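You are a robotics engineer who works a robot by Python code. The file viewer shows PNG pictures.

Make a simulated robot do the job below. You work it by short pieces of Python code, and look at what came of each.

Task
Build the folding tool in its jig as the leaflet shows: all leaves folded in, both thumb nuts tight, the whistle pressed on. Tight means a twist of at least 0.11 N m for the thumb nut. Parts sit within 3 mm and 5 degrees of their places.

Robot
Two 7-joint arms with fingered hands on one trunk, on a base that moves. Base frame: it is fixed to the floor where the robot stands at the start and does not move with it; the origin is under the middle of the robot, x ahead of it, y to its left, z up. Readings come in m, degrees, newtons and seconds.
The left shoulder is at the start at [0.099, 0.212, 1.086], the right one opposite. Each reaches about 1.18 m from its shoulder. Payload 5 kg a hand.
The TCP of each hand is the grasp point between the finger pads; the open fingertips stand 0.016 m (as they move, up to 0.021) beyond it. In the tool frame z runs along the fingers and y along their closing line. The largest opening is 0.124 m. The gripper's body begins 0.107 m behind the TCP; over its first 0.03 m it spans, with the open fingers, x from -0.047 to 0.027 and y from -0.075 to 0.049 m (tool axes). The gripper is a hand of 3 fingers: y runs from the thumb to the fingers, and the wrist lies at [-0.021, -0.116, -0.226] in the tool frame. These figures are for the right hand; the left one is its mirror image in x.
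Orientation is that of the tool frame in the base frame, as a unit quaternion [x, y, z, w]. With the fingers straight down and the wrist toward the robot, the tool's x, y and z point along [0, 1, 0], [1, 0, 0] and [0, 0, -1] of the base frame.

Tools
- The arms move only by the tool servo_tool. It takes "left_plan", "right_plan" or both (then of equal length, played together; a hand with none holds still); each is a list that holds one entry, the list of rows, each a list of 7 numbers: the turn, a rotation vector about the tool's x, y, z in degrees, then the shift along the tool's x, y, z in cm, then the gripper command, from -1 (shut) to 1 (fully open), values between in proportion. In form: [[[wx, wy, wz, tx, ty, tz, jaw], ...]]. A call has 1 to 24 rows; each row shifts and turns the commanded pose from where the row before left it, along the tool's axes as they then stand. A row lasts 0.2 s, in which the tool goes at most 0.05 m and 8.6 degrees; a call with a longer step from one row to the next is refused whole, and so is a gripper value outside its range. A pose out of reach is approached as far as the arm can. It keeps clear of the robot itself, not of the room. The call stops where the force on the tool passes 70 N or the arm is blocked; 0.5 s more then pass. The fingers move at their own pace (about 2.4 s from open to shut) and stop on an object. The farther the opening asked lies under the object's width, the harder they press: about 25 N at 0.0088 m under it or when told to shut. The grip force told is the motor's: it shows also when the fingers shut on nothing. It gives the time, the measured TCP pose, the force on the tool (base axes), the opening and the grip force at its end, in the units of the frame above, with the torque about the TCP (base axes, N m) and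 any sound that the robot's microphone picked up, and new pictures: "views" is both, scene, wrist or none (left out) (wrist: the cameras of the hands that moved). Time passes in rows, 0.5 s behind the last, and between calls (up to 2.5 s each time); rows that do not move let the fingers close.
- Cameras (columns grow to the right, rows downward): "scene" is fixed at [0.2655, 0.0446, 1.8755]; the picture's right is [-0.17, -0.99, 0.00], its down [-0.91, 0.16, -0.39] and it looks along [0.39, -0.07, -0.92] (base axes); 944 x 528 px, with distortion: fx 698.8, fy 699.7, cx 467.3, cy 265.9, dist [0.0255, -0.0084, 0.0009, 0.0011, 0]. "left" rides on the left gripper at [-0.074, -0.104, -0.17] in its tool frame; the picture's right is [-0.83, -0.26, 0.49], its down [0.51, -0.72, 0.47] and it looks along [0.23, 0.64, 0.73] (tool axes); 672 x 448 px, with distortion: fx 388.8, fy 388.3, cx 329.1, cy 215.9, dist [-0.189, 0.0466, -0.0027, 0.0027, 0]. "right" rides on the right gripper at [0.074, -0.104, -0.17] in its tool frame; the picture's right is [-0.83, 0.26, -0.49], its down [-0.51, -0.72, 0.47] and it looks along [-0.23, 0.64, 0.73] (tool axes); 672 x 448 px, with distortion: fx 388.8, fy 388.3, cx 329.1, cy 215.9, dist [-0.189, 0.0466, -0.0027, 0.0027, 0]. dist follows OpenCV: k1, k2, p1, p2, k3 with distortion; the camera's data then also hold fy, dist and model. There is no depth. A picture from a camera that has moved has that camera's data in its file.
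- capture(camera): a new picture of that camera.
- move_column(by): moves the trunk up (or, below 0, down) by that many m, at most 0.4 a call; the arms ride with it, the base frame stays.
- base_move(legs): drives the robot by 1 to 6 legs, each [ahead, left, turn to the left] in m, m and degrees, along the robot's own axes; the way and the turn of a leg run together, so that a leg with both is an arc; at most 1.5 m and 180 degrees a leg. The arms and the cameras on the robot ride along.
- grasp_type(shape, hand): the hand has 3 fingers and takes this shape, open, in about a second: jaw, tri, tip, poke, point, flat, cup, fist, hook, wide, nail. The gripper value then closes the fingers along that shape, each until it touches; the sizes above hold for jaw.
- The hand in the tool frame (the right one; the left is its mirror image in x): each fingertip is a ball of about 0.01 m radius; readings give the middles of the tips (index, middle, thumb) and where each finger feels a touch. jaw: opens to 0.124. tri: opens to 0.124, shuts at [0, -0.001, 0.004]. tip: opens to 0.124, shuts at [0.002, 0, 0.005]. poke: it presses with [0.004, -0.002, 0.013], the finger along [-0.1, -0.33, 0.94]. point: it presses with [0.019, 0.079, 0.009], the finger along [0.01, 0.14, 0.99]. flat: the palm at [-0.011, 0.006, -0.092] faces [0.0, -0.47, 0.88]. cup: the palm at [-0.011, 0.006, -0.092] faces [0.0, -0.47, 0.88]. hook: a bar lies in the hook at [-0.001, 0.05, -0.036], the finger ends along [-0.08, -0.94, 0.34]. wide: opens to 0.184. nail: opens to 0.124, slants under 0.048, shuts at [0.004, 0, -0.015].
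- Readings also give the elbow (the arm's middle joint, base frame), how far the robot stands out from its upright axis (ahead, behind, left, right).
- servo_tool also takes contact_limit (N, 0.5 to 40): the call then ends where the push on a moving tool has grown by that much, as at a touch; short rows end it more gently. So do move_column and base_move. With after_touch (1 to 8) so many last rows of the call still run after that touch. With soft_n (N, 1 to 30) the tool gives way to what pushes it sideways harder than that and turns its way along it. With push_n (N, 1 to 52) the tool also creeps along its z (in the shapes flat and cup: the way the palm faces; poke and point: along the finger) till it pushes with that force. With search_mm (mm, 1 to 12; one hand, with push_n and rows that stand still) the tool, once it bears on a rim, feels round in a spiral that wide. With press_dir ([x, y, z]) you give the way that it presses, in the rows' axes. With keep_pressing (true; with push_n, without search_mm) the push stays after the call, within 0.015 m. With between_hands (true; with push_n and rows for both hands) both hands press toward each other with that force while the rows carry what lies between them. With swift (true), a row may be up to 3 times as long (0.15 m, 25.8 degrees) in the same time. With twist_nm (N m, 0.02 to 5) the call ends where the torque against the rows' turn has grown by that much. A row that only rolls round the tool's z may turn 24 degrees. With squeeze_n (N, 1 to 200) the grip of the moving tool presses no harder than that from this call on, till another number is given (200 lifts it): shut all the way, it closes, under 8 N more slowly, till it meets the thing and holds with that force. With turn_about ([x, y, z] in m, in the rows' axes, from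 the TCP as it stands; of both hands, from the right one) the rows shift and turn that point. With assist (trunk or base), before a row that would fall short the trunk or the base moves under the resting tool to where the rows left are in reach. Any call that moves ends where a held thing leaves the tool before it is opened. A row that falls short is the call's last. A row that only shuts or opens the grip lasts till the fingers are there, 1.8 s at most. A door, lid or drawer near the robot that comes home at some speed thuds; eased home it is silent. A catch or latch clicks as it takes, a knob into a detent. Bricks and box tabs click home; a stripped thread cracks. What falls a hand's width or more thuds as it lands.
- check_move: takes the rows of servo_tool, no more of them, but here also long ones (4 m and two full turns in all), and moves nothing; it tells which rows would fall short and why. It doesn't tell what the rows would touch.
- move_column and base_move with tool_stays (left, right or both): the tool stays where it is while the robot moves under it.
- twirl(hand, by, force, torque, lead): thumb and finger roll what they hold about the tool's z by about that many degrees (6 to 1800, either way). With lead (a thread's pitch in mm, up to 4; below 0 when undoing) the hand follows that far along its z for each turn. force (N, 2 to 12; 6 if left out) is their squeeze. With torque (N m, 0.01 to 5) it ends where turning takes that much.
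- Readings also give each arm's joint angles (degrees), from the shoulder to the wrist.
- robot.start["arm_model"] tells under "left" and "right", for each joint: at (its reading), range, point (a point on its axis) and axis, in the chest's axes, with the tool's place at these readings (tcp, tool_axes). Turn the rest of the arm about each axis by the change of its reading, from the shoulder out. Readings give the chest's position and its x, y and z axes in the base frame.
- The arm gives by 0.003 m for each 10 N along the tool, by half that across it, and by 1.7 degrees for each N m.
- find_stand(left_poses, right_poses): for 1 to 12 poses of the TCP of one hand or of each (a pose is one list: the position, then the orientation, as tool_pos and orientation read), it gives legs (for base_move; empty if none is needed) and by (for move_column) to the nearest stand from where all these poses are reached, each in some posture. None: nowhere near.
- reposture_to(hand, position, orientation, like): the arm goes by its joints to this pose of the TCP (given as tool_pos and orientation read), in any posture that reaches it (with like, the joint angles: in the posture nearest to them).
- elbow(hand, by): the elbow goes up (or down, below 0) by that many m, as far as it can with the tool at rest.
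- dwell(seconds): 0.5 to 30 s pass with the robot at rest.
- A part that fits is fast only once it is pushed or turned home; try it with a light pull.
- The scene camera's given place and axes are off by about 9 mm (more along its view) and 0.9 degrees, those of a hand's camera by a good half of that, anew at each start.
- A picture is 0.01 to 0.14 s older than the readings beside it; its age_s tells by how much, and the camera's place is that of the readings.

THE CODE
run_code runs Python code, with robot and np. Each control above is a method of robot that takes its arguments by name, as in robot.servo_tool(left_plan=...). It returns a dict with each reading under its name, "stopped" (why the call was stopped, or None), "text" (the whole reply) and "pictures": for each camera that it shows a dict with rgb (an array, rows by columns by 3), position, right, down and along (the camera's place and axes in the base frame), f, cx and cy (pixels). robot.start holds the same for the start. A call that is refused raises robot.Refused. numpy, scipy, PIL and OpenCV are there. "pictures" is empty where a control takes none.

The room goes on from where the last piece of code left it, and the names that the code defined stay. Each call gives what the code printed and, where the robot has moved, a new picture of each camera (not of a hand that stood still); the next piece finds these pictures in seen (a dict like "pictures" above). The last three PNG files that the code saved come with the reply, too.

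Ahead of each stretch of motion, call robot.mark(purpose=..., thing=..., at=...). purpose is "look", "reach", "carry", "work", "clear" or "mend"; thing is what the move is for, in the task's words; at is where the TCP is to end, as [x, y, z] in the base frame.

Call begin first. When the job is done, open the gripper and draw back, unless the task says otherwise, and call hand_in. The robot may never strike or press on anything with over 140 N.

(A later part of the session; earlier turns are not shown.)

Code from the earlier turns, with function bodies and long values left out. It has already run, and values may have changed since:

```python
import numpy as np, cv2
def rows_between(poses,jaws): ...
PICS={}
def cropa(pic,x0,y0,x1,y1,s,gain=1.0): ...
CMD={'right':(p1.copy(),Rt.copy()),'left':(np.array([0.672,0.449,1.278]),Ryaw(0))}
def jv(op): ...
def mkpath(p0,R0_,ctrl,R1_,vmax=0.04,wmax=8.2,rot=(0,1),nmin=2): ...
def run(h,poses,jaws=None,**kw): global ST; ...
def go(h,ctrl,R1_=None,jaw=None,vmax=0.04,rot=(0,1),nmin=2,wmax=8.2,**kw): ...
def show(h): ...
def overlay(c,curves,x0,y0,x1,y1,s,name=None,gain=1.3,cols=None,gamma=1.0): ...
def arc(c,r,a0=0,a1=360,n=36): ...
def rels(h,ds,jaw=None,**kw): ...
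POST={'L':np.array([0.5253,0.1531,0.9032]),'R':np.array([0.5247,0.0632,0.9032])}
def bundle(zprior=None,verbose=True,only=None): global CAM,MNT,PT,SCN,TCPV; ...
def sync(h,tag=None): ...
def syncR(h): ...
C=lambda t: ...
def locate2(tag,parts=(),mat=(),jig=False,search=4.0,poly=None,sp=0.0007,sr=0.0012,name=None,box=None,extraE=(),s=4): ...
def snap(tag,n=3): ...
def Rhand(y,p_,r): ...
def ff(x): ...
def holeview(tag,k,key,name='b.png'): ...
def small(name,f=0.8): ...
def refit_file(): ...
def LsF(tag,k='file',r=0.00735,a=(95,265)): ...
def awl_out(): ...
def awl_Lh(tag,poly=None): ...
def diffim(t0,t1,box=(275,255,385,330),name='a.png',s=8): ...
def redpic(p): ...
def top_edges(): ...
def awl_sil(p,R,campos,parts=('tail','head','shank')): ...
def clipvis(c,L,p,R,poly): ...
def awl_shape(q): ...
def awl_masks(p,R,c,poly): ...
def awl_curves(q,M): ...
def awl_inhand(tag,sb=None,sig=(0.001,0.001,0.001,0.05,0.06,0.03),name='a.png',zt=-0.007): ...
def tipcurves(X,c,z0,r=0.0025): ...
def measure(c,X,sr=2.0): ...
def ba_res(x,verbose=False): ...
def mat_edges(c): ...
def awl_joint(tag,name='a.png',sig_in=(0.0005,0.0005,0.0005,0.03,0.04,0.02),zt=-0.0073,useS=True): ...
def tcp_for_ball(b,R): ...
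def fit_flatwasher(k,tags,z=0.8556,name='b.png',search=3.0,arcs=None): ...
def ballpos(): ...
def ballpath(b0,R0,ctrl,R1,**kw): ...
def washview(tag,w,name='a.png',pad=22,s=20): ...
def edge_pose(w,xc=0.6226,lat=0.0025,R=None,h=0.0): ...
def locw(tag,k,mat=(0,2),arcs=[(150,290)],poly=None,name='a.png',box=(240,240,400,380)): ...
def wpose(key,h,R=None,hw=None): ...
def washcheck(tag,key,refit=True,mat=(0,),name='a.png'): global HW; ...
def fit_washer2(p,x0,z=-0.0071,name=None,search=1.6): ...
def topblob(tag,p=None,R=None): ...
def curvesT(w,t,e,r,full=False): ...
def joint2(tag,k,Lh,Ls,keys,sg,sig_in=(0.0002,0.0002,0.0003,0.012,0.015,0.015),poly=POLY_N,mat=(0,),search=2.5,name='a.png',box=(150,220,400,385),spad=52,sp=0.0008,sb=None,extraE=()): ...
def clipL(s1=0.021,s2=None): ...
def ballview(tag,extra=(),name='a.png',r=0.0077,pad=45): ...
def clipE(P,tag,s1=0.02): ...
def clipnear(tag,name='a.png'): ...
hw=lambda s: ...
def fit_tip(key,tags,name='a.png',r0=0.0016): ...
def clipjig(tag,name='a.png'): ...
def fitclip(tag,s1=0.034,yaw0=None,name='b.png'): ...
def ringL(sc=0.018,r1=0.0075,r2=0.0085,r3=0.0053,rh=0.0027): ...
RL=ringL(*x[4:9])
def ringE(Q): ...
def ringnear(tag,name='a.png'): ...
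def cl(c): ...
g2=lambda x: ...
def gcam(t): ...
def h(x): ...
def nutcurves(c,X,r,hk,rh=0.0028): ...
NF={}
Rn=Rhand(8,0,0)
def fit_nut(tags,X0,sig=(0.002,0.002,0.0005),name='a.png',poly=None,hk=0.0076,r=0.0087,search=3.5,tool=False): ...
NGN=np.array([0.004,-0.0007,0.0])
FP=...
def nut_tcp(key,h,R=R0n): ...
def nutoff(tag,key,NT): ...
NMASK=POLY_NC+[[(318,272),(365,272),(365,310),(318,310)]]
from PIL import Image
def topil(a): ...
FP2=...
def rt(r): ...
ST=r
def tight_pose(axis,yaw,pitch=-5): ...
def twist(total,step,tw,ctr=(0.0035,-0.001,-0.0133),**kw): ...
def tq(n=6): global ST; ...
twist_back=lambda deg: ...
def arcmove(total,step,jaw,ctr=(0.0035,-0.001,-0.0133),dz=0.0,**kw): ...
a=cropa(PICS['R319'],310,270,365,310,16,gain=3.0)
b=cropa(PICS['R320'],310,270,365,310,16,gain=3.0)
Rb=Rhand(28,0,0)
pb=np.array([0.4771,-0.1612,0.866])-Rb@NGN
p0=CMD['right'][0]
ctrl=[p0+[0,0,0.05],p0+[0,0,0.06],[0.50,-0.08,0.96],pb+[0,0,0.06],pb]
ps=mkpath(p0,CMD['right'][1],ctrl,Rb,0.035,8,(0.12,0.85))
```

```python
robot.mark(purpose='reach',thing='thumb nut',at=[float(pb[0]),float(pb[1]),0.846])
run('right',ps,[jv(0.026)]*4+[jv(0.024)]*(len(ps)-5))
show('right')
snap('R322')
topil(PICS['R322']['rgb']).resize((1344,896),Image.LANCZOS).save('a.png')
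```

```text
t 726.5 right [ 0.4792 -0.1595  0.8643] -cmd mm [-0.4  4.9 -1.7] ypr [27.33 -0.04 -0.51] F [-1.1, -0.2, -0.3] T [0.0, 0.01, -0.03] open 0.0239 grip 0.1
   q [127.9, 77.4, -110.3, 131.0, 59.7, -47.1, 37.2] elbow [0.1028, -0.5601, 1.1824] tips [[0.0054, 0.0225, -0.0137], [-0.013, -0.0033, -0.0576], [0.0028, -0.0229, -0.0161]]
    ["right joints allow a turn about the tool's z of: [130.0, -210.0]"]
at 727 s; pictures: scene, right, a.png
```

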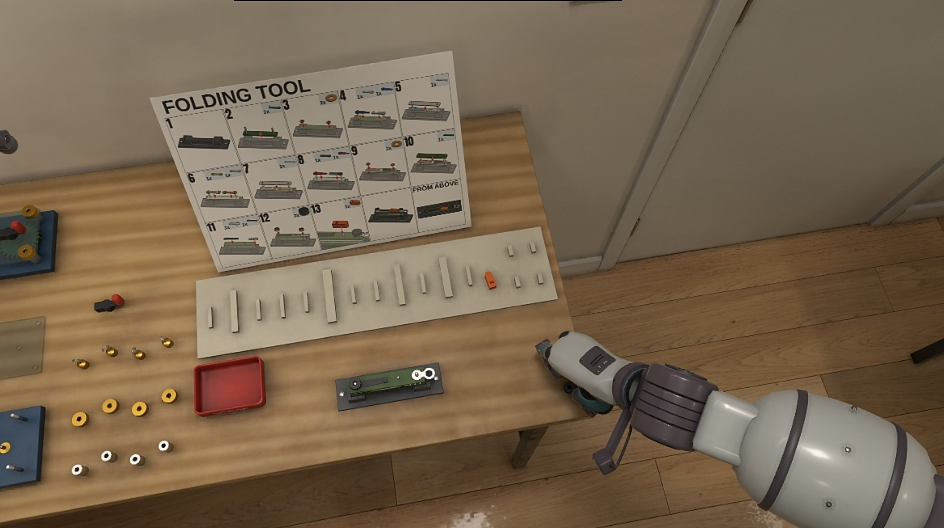

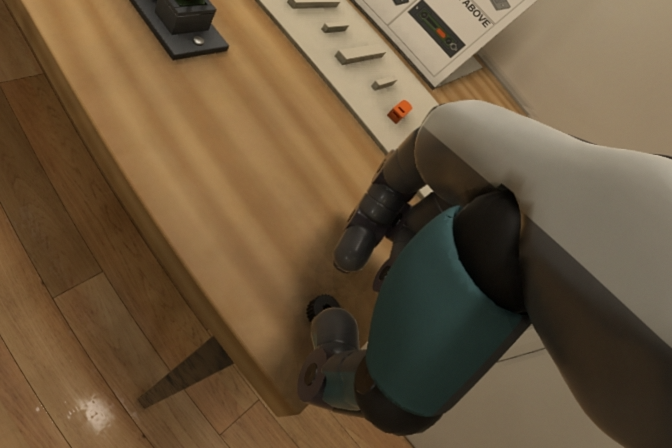

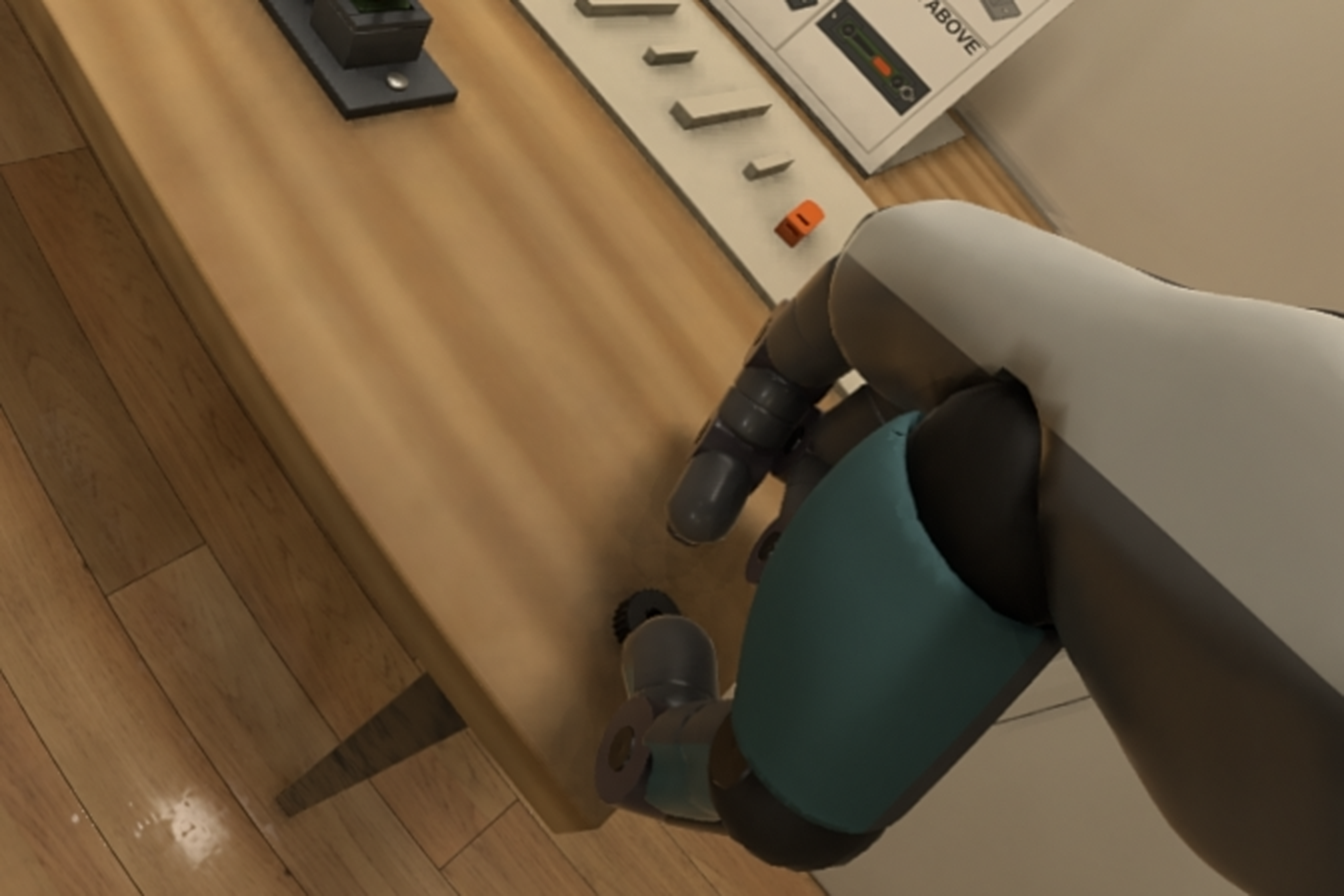

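```python
locate2('R322',mat=(0,),jig=True,poly=NMASK,name='b.png',box=(100,0,450,200))
FP3=[[(309,335),(314,318),(322,310),(334,307),(348,310),(357,320),(362,345),(360,380),(309,380)]]
Xb=fit_nut(['R322'],[0.4771,-0.1612,0.8600],sig=(0.003,0.003,0.0003),poly=FP3,name='a.png')
tp,tR=TCPV['R322'];print(Xb,'tool',tR.T@(Xb-tp))
```

```text
edge rms px 0.14 med 0.07 n 105 used 105
R322 tcp [ 0.4797 -0.1595  0.8645] d [ 0.5  -0.    0.25  0.01  0.01 -0.02]
edge rms px 0.18 med 0.11 n 30 used 28
[ 0.4768 -0.1604  0.86  ] tool [ 0.0005 -0.003   0.0046]
at 727 s; pictures: b.png, a.png
```

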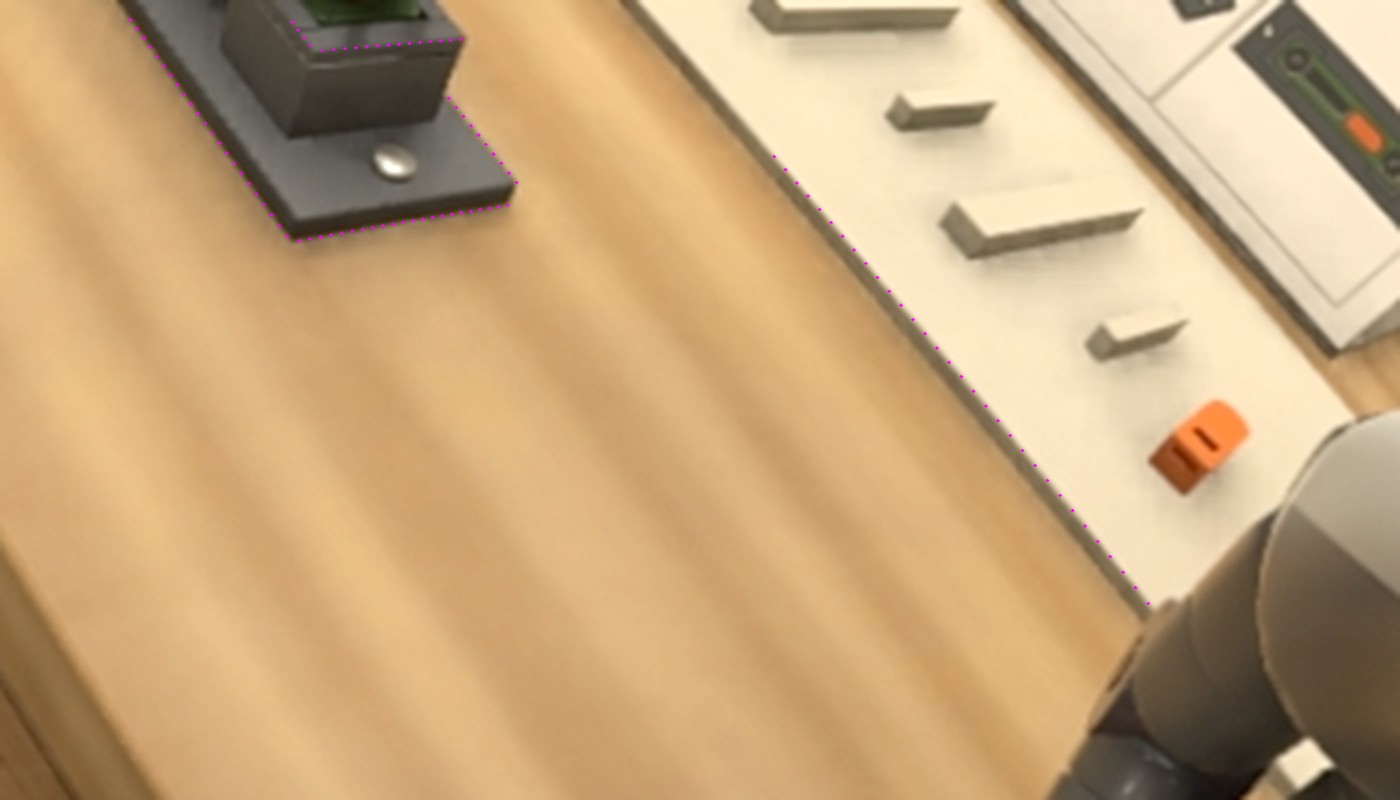

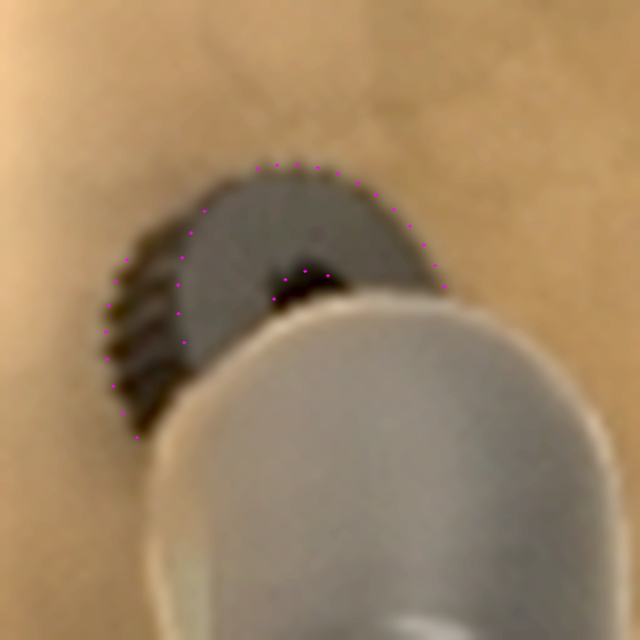

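```python
syncR('right')
p0,R_=CMD['right']
d=(Xb-tR@NGN-tp);d[2]=0
tgt=p0+d+[0,0,0.8505-tp[2]]
go('right',[p0+d*0.8+[0,0,-0.002],tgt],Rhand(27.3,0,0),jaw=jv(0.023),vmax=0.006)
show('right')
snap('R323')
locate2('R323',mat=(0,),jig=True,poly=NMASK,name=None)
Xb2=fit_nut(['R322','R323'],Xb,sig=(0.003,0.003,0.001),poly=FP3,name='a.png')
Xb3=fit_nut(['R323'],Xb2,sig=(0.003,0.003,0.0001),poly=FP3,name=None)
tp,tR=TCPV['R323'];print(Xb2,Xb3,'tool',tR.T@(Xb3-tp))
```

```text
t 727.6 right [ 0.4791 -0.1635  0.8501] -cmd mm [-0.1  5.1 -1.9] ypr [27.74  0.02  0.26] F [-0.4, 0.3, -1.1] T [-0.04, 0.04, 0.01] open 0.0233 grip 0.0
   q [126.4, 77.6, -110.7, 130.1, 59.4, -45.1, 36.3] elbow [0.102, -0.5588, 1.1811] tips [[0.0054, 0.0225, -0.0137], [-0.013, -0.0033, -0.0576], [0.003, -0.0218, -0.0162]]
    ["right joints allow a turn about the tool's z of: [130.0, -210.0]"]
edge rms px 0.13 med 0.08 n 81 used 81
R323 tcp [ 0.4787 -0.1625  0.85  ] d [-0.37  1.02 -0.14 -0.01  0.02  0.02]
edge rms px 0.18 med 0.14 n 82 used 72
edge rms px 0.19 med 0.16 n 49 used 41
[ 0.4771 -0.1605  0.8595] [ 0.4772 -0.1605  0.8595] tool [ 0.0025 -0.0005 -0.0096]
at 728 s; pictures: scene, right, a.png
```

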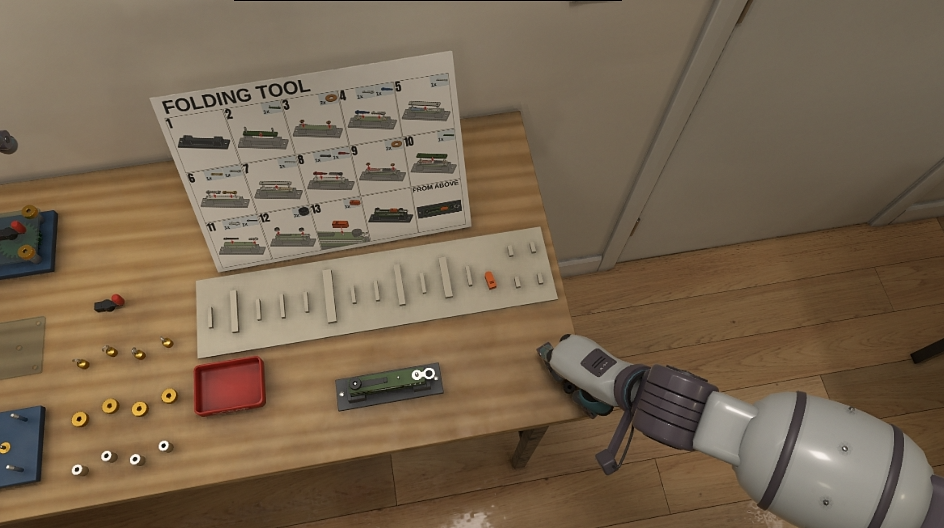

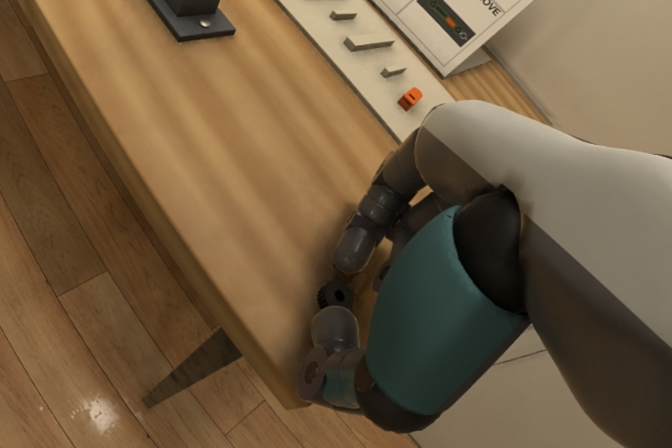

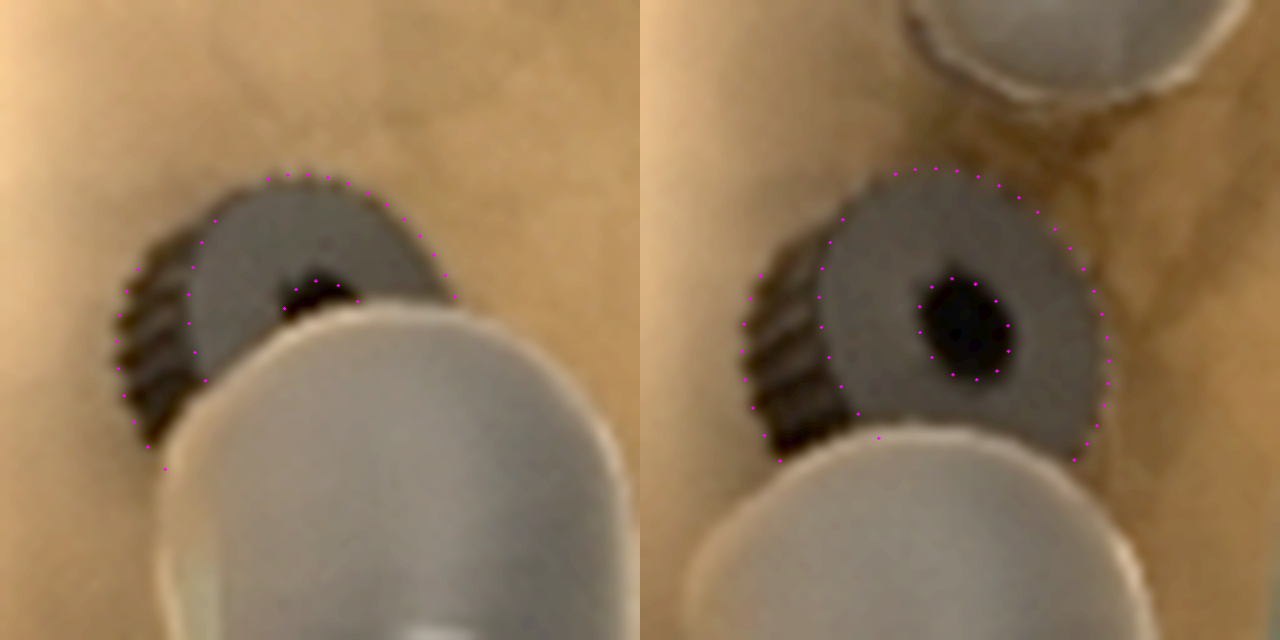

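```python
d=tR@np.array([-0.0015,0.0002,0]);d[2]=0
rels('right',[d*0.6+[0,0,-0.001],d+[0,0,-0.002],d+[0,0,-0.003],d+[0,0,-0.004],d+[0,0,-0.005],d+[0,0,-0.006],d+[0,0,-0.007]],jaw=jv(0.021),contact_limit=1.8)
show('right')
snap('R324')
locate2('R324',mat=(0,),jig=True,poly=NMASK,name=None)
Xb3=fit_nut(['R324'],Xb2,sig=(0.003,0.003,0.0001),poly=FP3,name='a.png')
tp,tR=TCPV['R324'];print(Xb3,'tool',tR.T@(Xb3-tp))
```

```text
!! stopped in row 7 (right hand): the force on the tool changed by as much as was asked; the commanded pose now lies on the row's line, as far along as the tool got []
t 729.6 right [ 0.4807 -0.1646  0.8459] -cmd mm [0.7 5.2 0.9] ypr [27.74  0.02  0.26] F [-0.8, 0.2, 0.0] T [0.01, -0.03, -0.01] open 0.021 grip 0.0
   q [125.8, 77.5, -110.7, 129.8, 58.9, -44.6, 36.4] elbow [0.1051, -0.5589, 1.1765] tips [[0.0054, 0.0218, -0.0137], [-0.0121, -0.004, -0.0566], [0.0035, -0.021, -0.0162]]
    ["right joints allow a turn about the tool's z of: [130.0, -210.0]", "stopped in row 7 (right hand): the force on the tool changed by as much as was asked; the commanded pose now lies on the row's line, as far along as the tool got"]
edge rms px 0.12 med 0.07 n 79 used 79
R324 tcp [ 0.4796 -0.1636  0.845 ] d [-1.09  1.03 -0.9  -0.01  0.02  0.04]
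edge rms px 0.22 med 0.18 n 55 used 47
[ 0.4774 -0.1603  0.8595] tool [ 0.004  -0.0004 -0.0145]
at 730 s; pictures: scene, right, a.png
```

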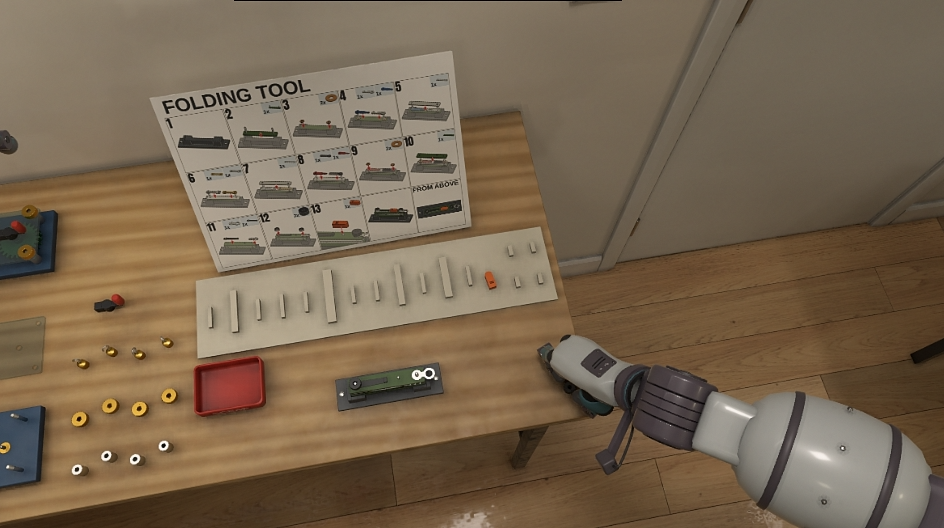

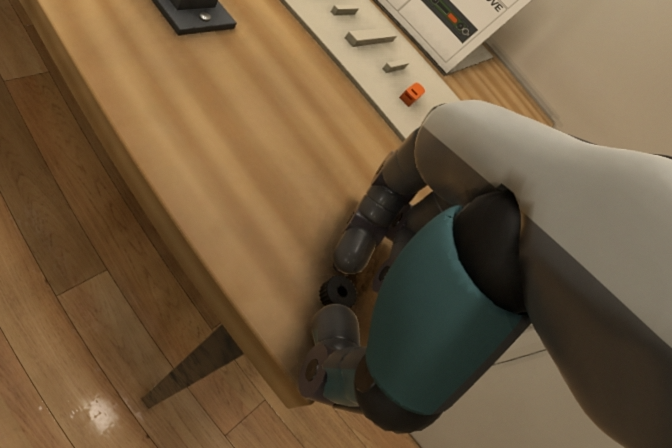

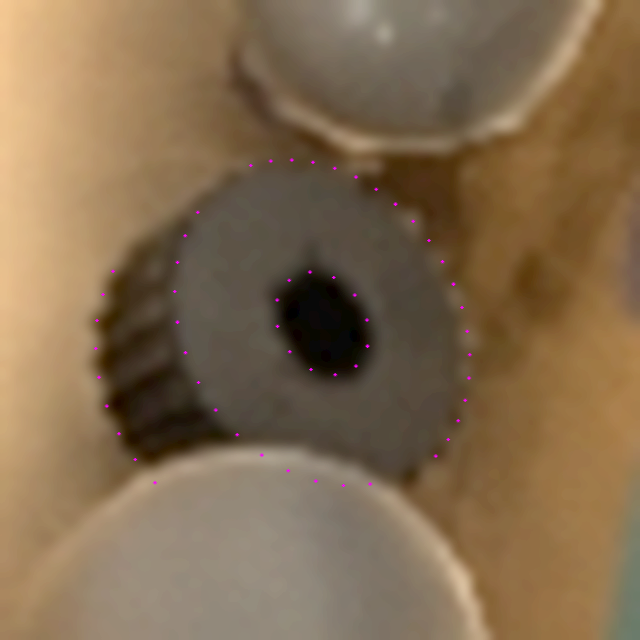

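```python
sync('right')
rels('right',[[0,0,0]]*4,jaw=-1,squeeze_n=6)
show('right');snap('R325')
robot.mark(purpose='carry',thing='thumb nut',at=[0.527,0.059,0.894])
rels('right',[[0,0,0.002],[0,0,0.005],[0,0,0.009]],jaw=-1)
show('right');snap('R326')
diffim('R325','R326',box=(285,255,395,340))
```

```text
t 731.4 right [ 0.4808 -0.1645  0.846 ] -cmd mm [0.1 0.1 0.1] ypr [27.74  0.02  0.26] F [0.8, 0.2, 0.7] T [-0.01, -0.01, 0.03] open 0.011 grip 6.1
   q [125.8, 77.5, -110.7, 129.7, 58.9, -44.7, 36.4] elbow [0.1051, -0.5589, 1.1765] tips [[0.0064, 0.015, -0.0144], [-0.0129, -0.0055, -0.0686], [0.0035, -0.0166, -0.0166]]
    ['left_mean force: [-0.12, 0.17, -0.02]', 'right_mean force: [-0.03, -0.08, 0.27]', 'right_touch: [[0.0045, 0.007, -0.0139], -, [0.0045, -0.009, -0.014]]', "right joints allow a turn about the tool's z of: [130.0, -210.0]"]
t 732.5 right [ 0.481  -0.1641  0.8547] -cmd mm [ 0.3  0.5 -0.2] ypr [27.74  0.02  0.26] F [0.5, -0.1, 1.0] T [0.0, 0.0, -0.01] open 0.0106 grip 6.3
   q [126.3, 77.7, -110.0, 130.0, 60.2, -45.5, 35.7] elbow [0.0994, -0.5624, 1.1803] tips [[0.0064, 0.015, -0.0144], [-0.013, -0.0035, -0.0711], [0.0035, -0.0166, -0.0166]]
    ['right_touch: [[0.0054, 0.0068, -0.0142], -, [0.0045, -0.0093, -0.014]]', "right joints allow a turn about the tool's z of: [130.0, -210.0]"]
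at 732 s; pictures: scene, right, a.png
```

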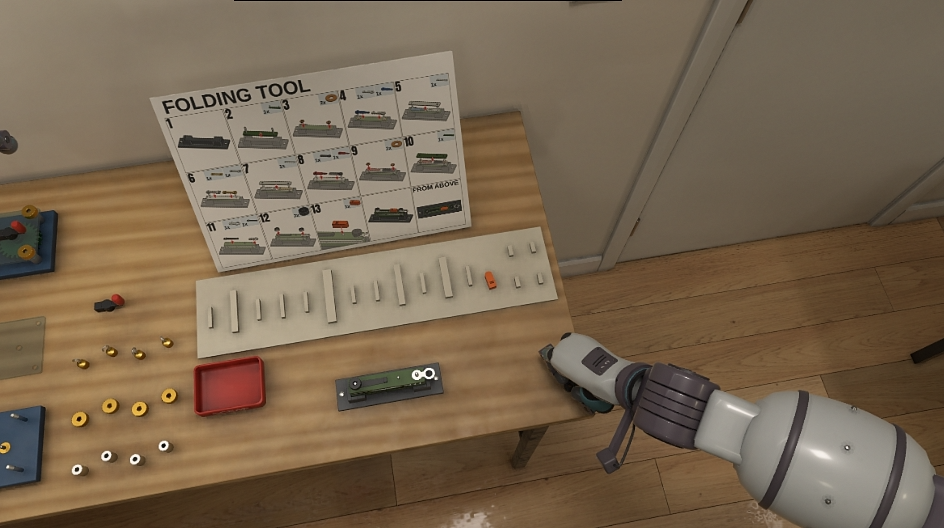

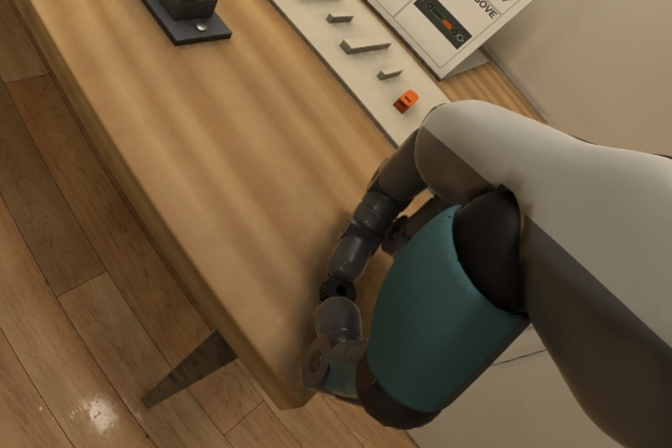

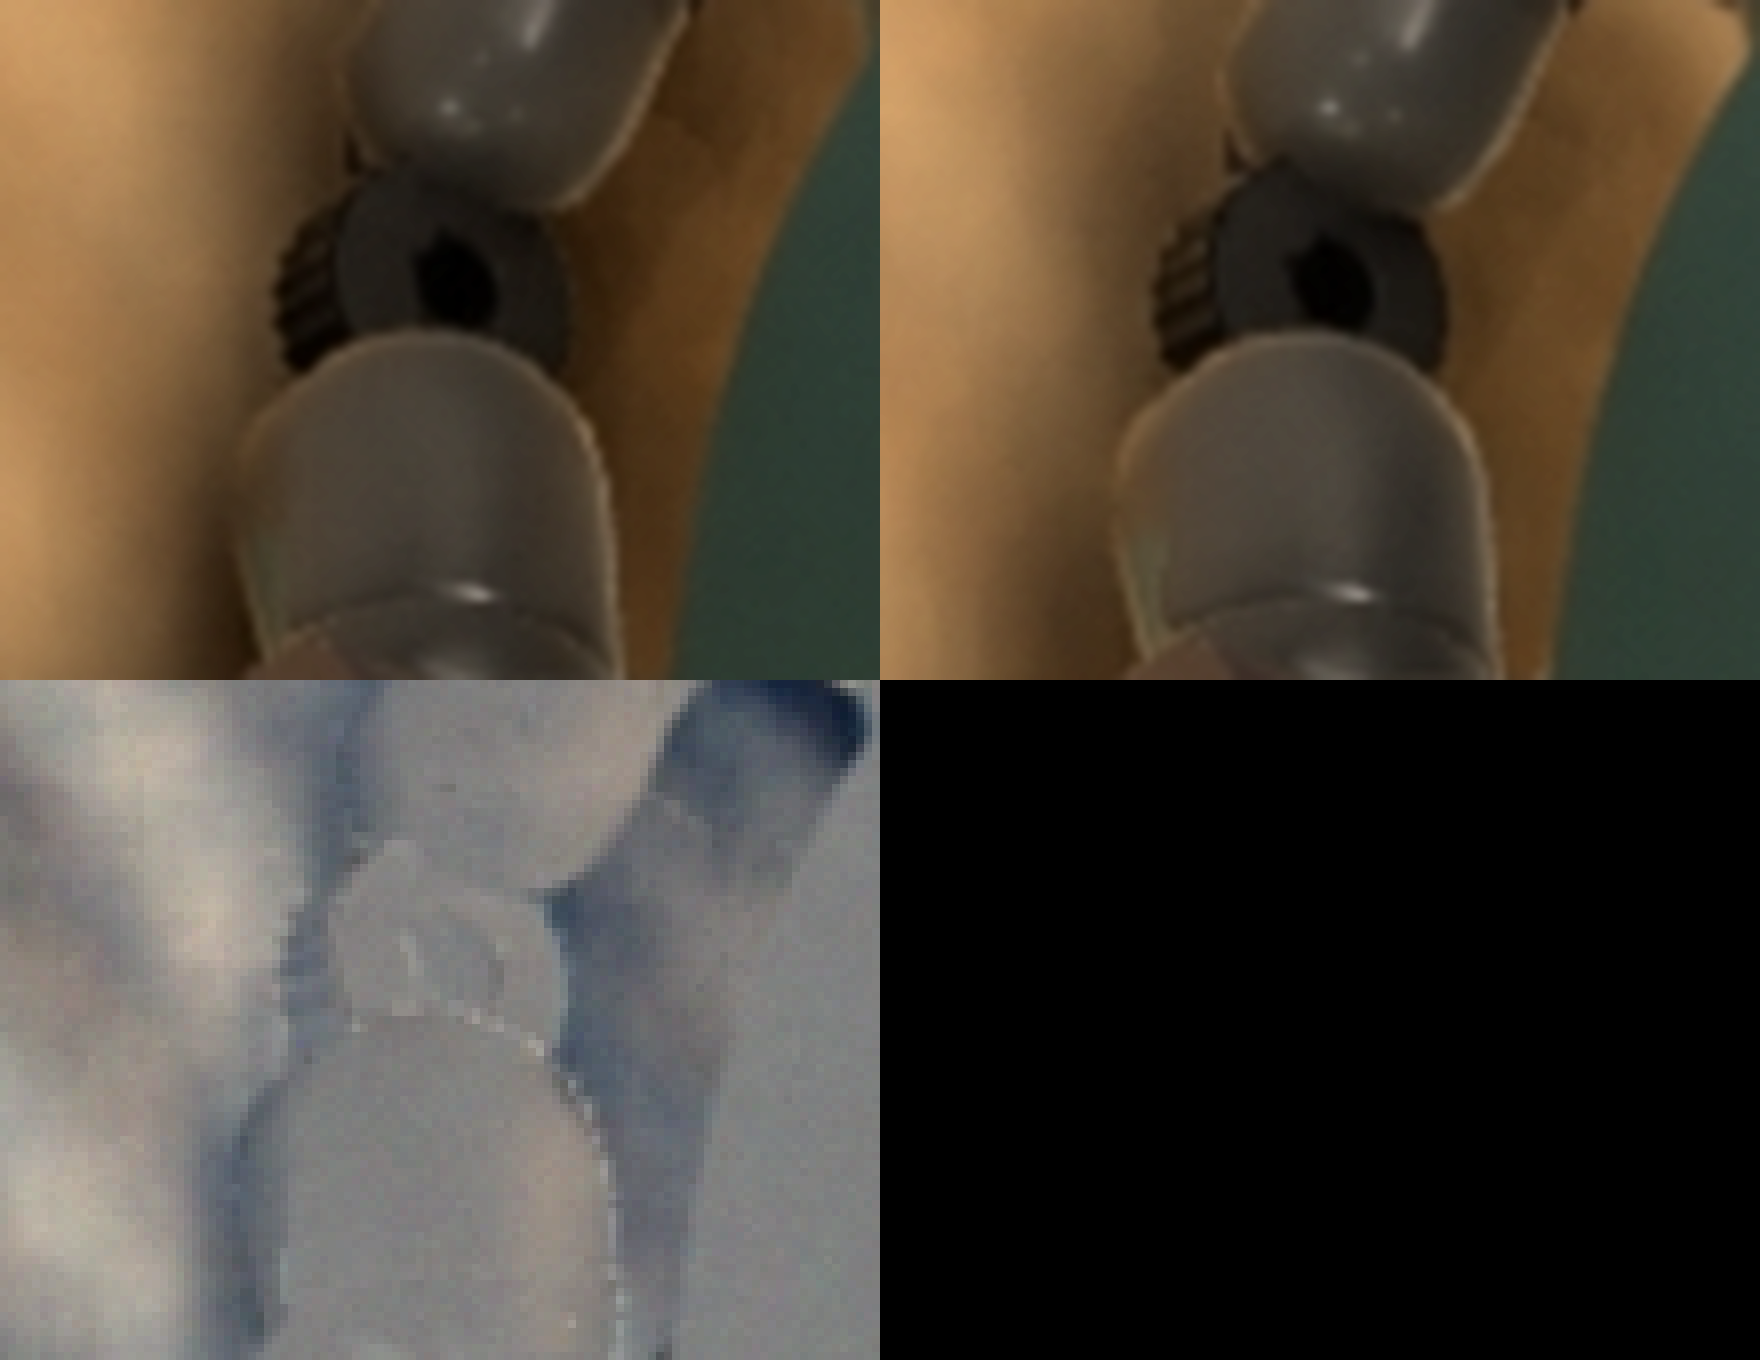

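```python
NT=fit_nut(['R326'],[0.004,-0.0005,-0.0145],sig=(0.002,0.002,0.0002),poly=FP,tool=True,name=None);print(NT)
Rr=Rhand(0,0,0)
pe=nut_tcp('R',0.006,Rr)+[0.0003,0.0006,0.0004]
p0=CMD['right'][0]
ps=mkpath(p0,CMD['right'][1],[p0+[0,0.005,0.06],[0.50,-0.06,0.945],pe+[0,-0.005,0.04],pe],Rr,0.028,8,(0.1,0.85))
print(len(ps));print(np.array([p for p,_ in ps])[-8:])
robot.mark(purpose='carry',thing='thumb nut',at=list(map(float,pe-[0,0,0.010])))
run('right',ps,-1)
show('right');snap('R327')
topil(PICS['R327']['rgb']).resize((1344,896),Image.LANCZOS).save('a.png')
```

```text
edge rms px 0.24 med 0.20 n 35 used 32
[ 0.0043 -0.0005 -0.0145]
16
[[ 0.5039 -0.0494  0.9302]
 [ 0.5098 -0.0224  0.9328]
 [ 0.5158  0.0045  0.9324]
 [ 0.5209  0.0275  0.9288]
 [ 0.5247  0.0444  0.9225]
 [ 0.5268  0.0545  0.9143]
 [ 0.5275  0.058   0.9073]
 [ 0.5275  0.0585  0.9047]]
t 735.9 right [0.5264 0.0573 0.9071] -cmd mm [-1.1 -1.2  2.4] ypr [ 0.32 -0.08  0.24] F [0.5, 0.0, -0.7] T [-0.01, 0.02, 0.04] open 0.0107 grip 5.6
   q [128.0, 42.3, -103.0, 128.4, 50.8, -79.3, 92.3] elbow [0.342, -0.3956, 1.2111] tips [[0.0064, 0.015, -0.0144], [-0.013, -0.0035, -0.0711], [0.0035, -0.0166, -0.0166]]
    ['right_touch: [[0.0051, 0.0071, -0.0141], -, [0.0043, -0.009, -0.014]]', "right joints allow a turn about the tool's z of: [90.0, -250.0]"]
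at 736 s; pictures: scene, right, a.png
```

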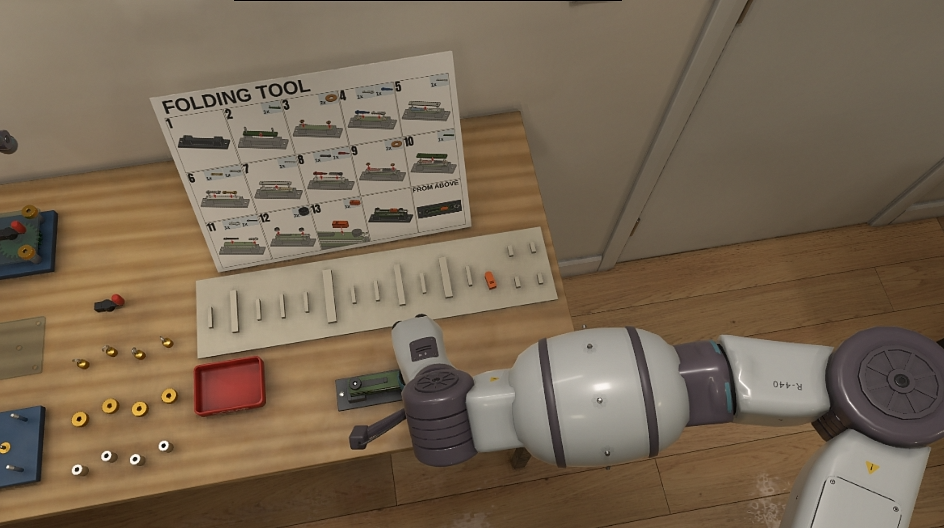

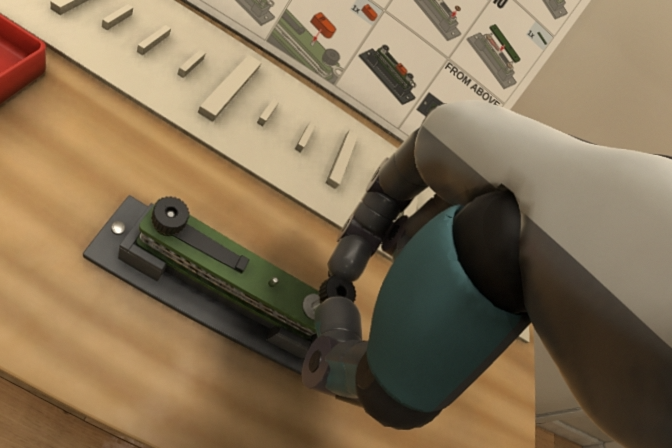

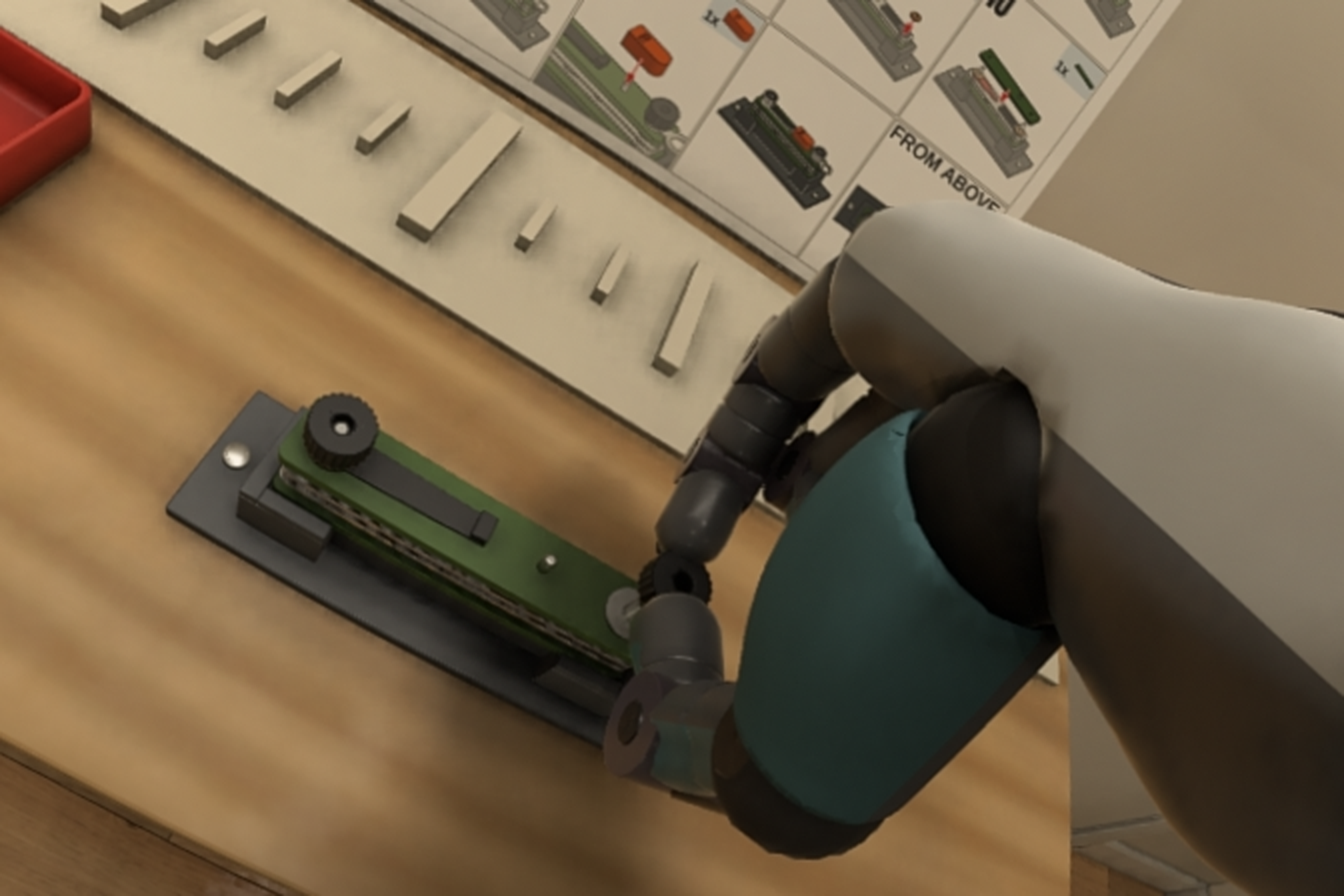

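```python
NM2=[NMASK[0],NMASK[1]]
locate2('R327',mat=(0,),jig=True,poly=NM2,name='b.png',box=(70,170,400,400))
NT=fit_nut(['R327'],NT,sig=(0.002,0.002,0.0002),poly=FP,tool=True,name=None);print(NT)
nutoff('R327','R',NT)
print(fit_nut(['R327'],[0.5267,0.1524,0.9043],sig=(0.002,0.002,0.0002),poly=None,name=None))
c=C('R327')
cv=[arc(np.array([0.5267,0.0623,0.8953]),0.0078,0,360,30),arc(np.array([0.5267,0.0623,0.8953]),0.0025,0,360,12),arc(POST['R'],0.0015,0,360,8),arc(np.array([0.5267,0.0895,0.8942]),0.002,0,360,10),arc(np.array([0.5267,0.0895,0.8992]),0.002,0,360,10)]
Image.fromarray(overlay(c,cv,255,255,365,335,12,gain=1.8)).save('a.png')
print(POST, RL)
```

```text
edge rms px 0.12 med 0.07 n 188 used 188
R327 tcp [0.5264 0.0581 0.9069] d [-0.02  0.75 -0.16 -0.04  0.04  0.05]
edge rms px 0.28 med 0.27 n 35 used 34
[ 0.0043 -0.0006 -0.0144]
tip - nut bottom mm [ 0.99 -0.15 -8.6 ] nut bottom [0.5257 0.0624 0.9112]
edge rms px 0.27 med 0.18 n 60 used 54
[0.5269 0.1532 0.9044]
{'L': array([0.5267, 0.1524, 0.9026]), 'R': array([0.5267, 0.0622, 0.9026])} [array([[ 0.0053,  0.0053,  0.    ],
       [ 0.0042,  0.0062,  0.    ],
       [ 0.003 ,  0.0069,  0.    ],
       [ 0.0016,  0.0074,  0.    ],
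       [ 0.0002,  0.0076,  0.    ],
       [-0.0012,  0.0075,  0.    ],
       [-0.0026,  0.0071,  0.    ],
       [-0.0038,  0.0065,  0.    ],
       [-0.005 ,  0.0057,  0.    ],
       [-0.006 ,  0.0046,  0.    ],
       [-0.0067,  0.0034,  0.    ],
       [-0.0073,  0.0021,  0.    ],
       [-0.0075,  0.0007,  0.    ],
       [-0.0075, -0.0007,  0.    ],
       [-0.0073, -0.0021,  0.    ],
       [-0.0067, -0.0034,  0.    ],
       [-0.006 , -0.0046,  0.    ],
       [-0.005 , -0.0057,  0.    ],
       [-0.0038, -0.0065,  0.    ],
       [-0.0026, -0.0071,  0.    ],
       [-0.0012, -0.0075,  0.    ],
       [ 0.0002, -0.0076,  0.    ],
       [ 0.0016, -0.0074,  0.    ],
       [ 0.003 , -0.0069,  0.    ],
       [ 0.0042, -0.0062,  0.    ],
       [ 0.0053, -0.0053,  0.    ]]), array([[ 0.0115, -0.0055,  0.    ],
       [ 0.0126, -0.0066,  0.    ],
       [ 0.0139, -0.0075,  0.    ],
       [ 0.0153, -0.0081,  0.    ],
       [ 0.0168, -0.0085,  0.    ],
       [ 0.0184, -0.0086,  0.    ],
       [ 0.0199, -0.0084,  0.    ],
       [ 0.0214, -0.0079,  0.    ],
       [ 0.0228, -0.0072,  0.    ],
       [ 0.024 , -0.0062,  0.    ],
       [ 0.025 , -0.0051,  0.    ],
       [ 0.0258, -0.0038,  0.    ],
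       [ 0.0264, -0.0023,  0.    ],
       [ 0.0266, -0.0008,  0.    ],
       [ 0.0266,  0.0008,  0.    ],
       [ 0.0264,  0.0023,  0.    ],
       [ 0.0258,  0.0038,  0.    ],
       [ 0.025 ,  0.0051,  0.    ],
       [ 0.024 ,  0.0062,  0.    ],
       [ 0.0228,  0.0072,  0.    ],
       [ 0.0214,  0.0079,  0.    ],
       [ 0.0199,  0.0084,  0.    ],
       [ 0.0184,  0.0086,  0.    ],
       [ 0.0168,  0.0085,  0.    ],
       [ 0.0153,  0.0081,  0.    ],
       [ 0.0139,  0.0075,  0.    ],
       [ 0.0126,  0.0066,  0.    ],
       [ 0.0115,  0.0055,  0.    ]]), array([[ 0.0232,  0.    ,  0.    ],
       [ 0.0229,  0.0016,  0.    ],
       [ 0.0222,  0.003 ,  0.    ],
       [ 0.0211,  0.0041,  0.    ],
       [ 0.0197,  0.0048,  0.    ],
       [ 0.0181,  0.0051,  0.    ],
       [ 0.0165,  0.0048,  0.    ],
       [ 0.0151,  0.0041,  0.    ],
       [ 0.014 ,  0.003 ,  0.    ],
       [ 0.0133,  0.0016,  0.    ],
       [ 0.013 ,  0.    ,  0.    ],
       [ 0.0133, -0.0016,  0.    ],
       [ 0.014 , -0.003 ,  0.    ],
       [ 0.0151, -0.0041,  0.    ],
       [ 0.0165, -0.0048,  0.    ],
       [ 0.0181, -0.0051,  0.    ],
       [ 0.0197, -0.0048,  0.    ],
       [ 0.0211, -0.0041,  0.    ],
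       [ 0.0222, -0.003 ,  0.    ],
       [ 0.0229, -0.0016,  0.    ]]), array([[ 0.0027,  0.    ,  0.    ],
       [ 0.0023,  0.0013,  0.    ],
       [ 0.0013,  0.0023,  0.    ],
       [ 0.    ,  0.0027,  0.    ],
       [-0.0013,  0.0023,  0.    ],
       [-0.0023,  0.0013,  0.    ],
       [-0.0027,  0.    ,  0.    ],
       [-0.0023, -0.0013,  0.    ],
       [-0.0013, -0.0023,  0.    ],
       [-0.    , -0.0027,  0.    ],
       [ 0.0013, -0.0023,  0.    ],
       [ 0.0023, -0.0013,  0.    ]])]
at 736 s; pictures: b.png, a.png
```

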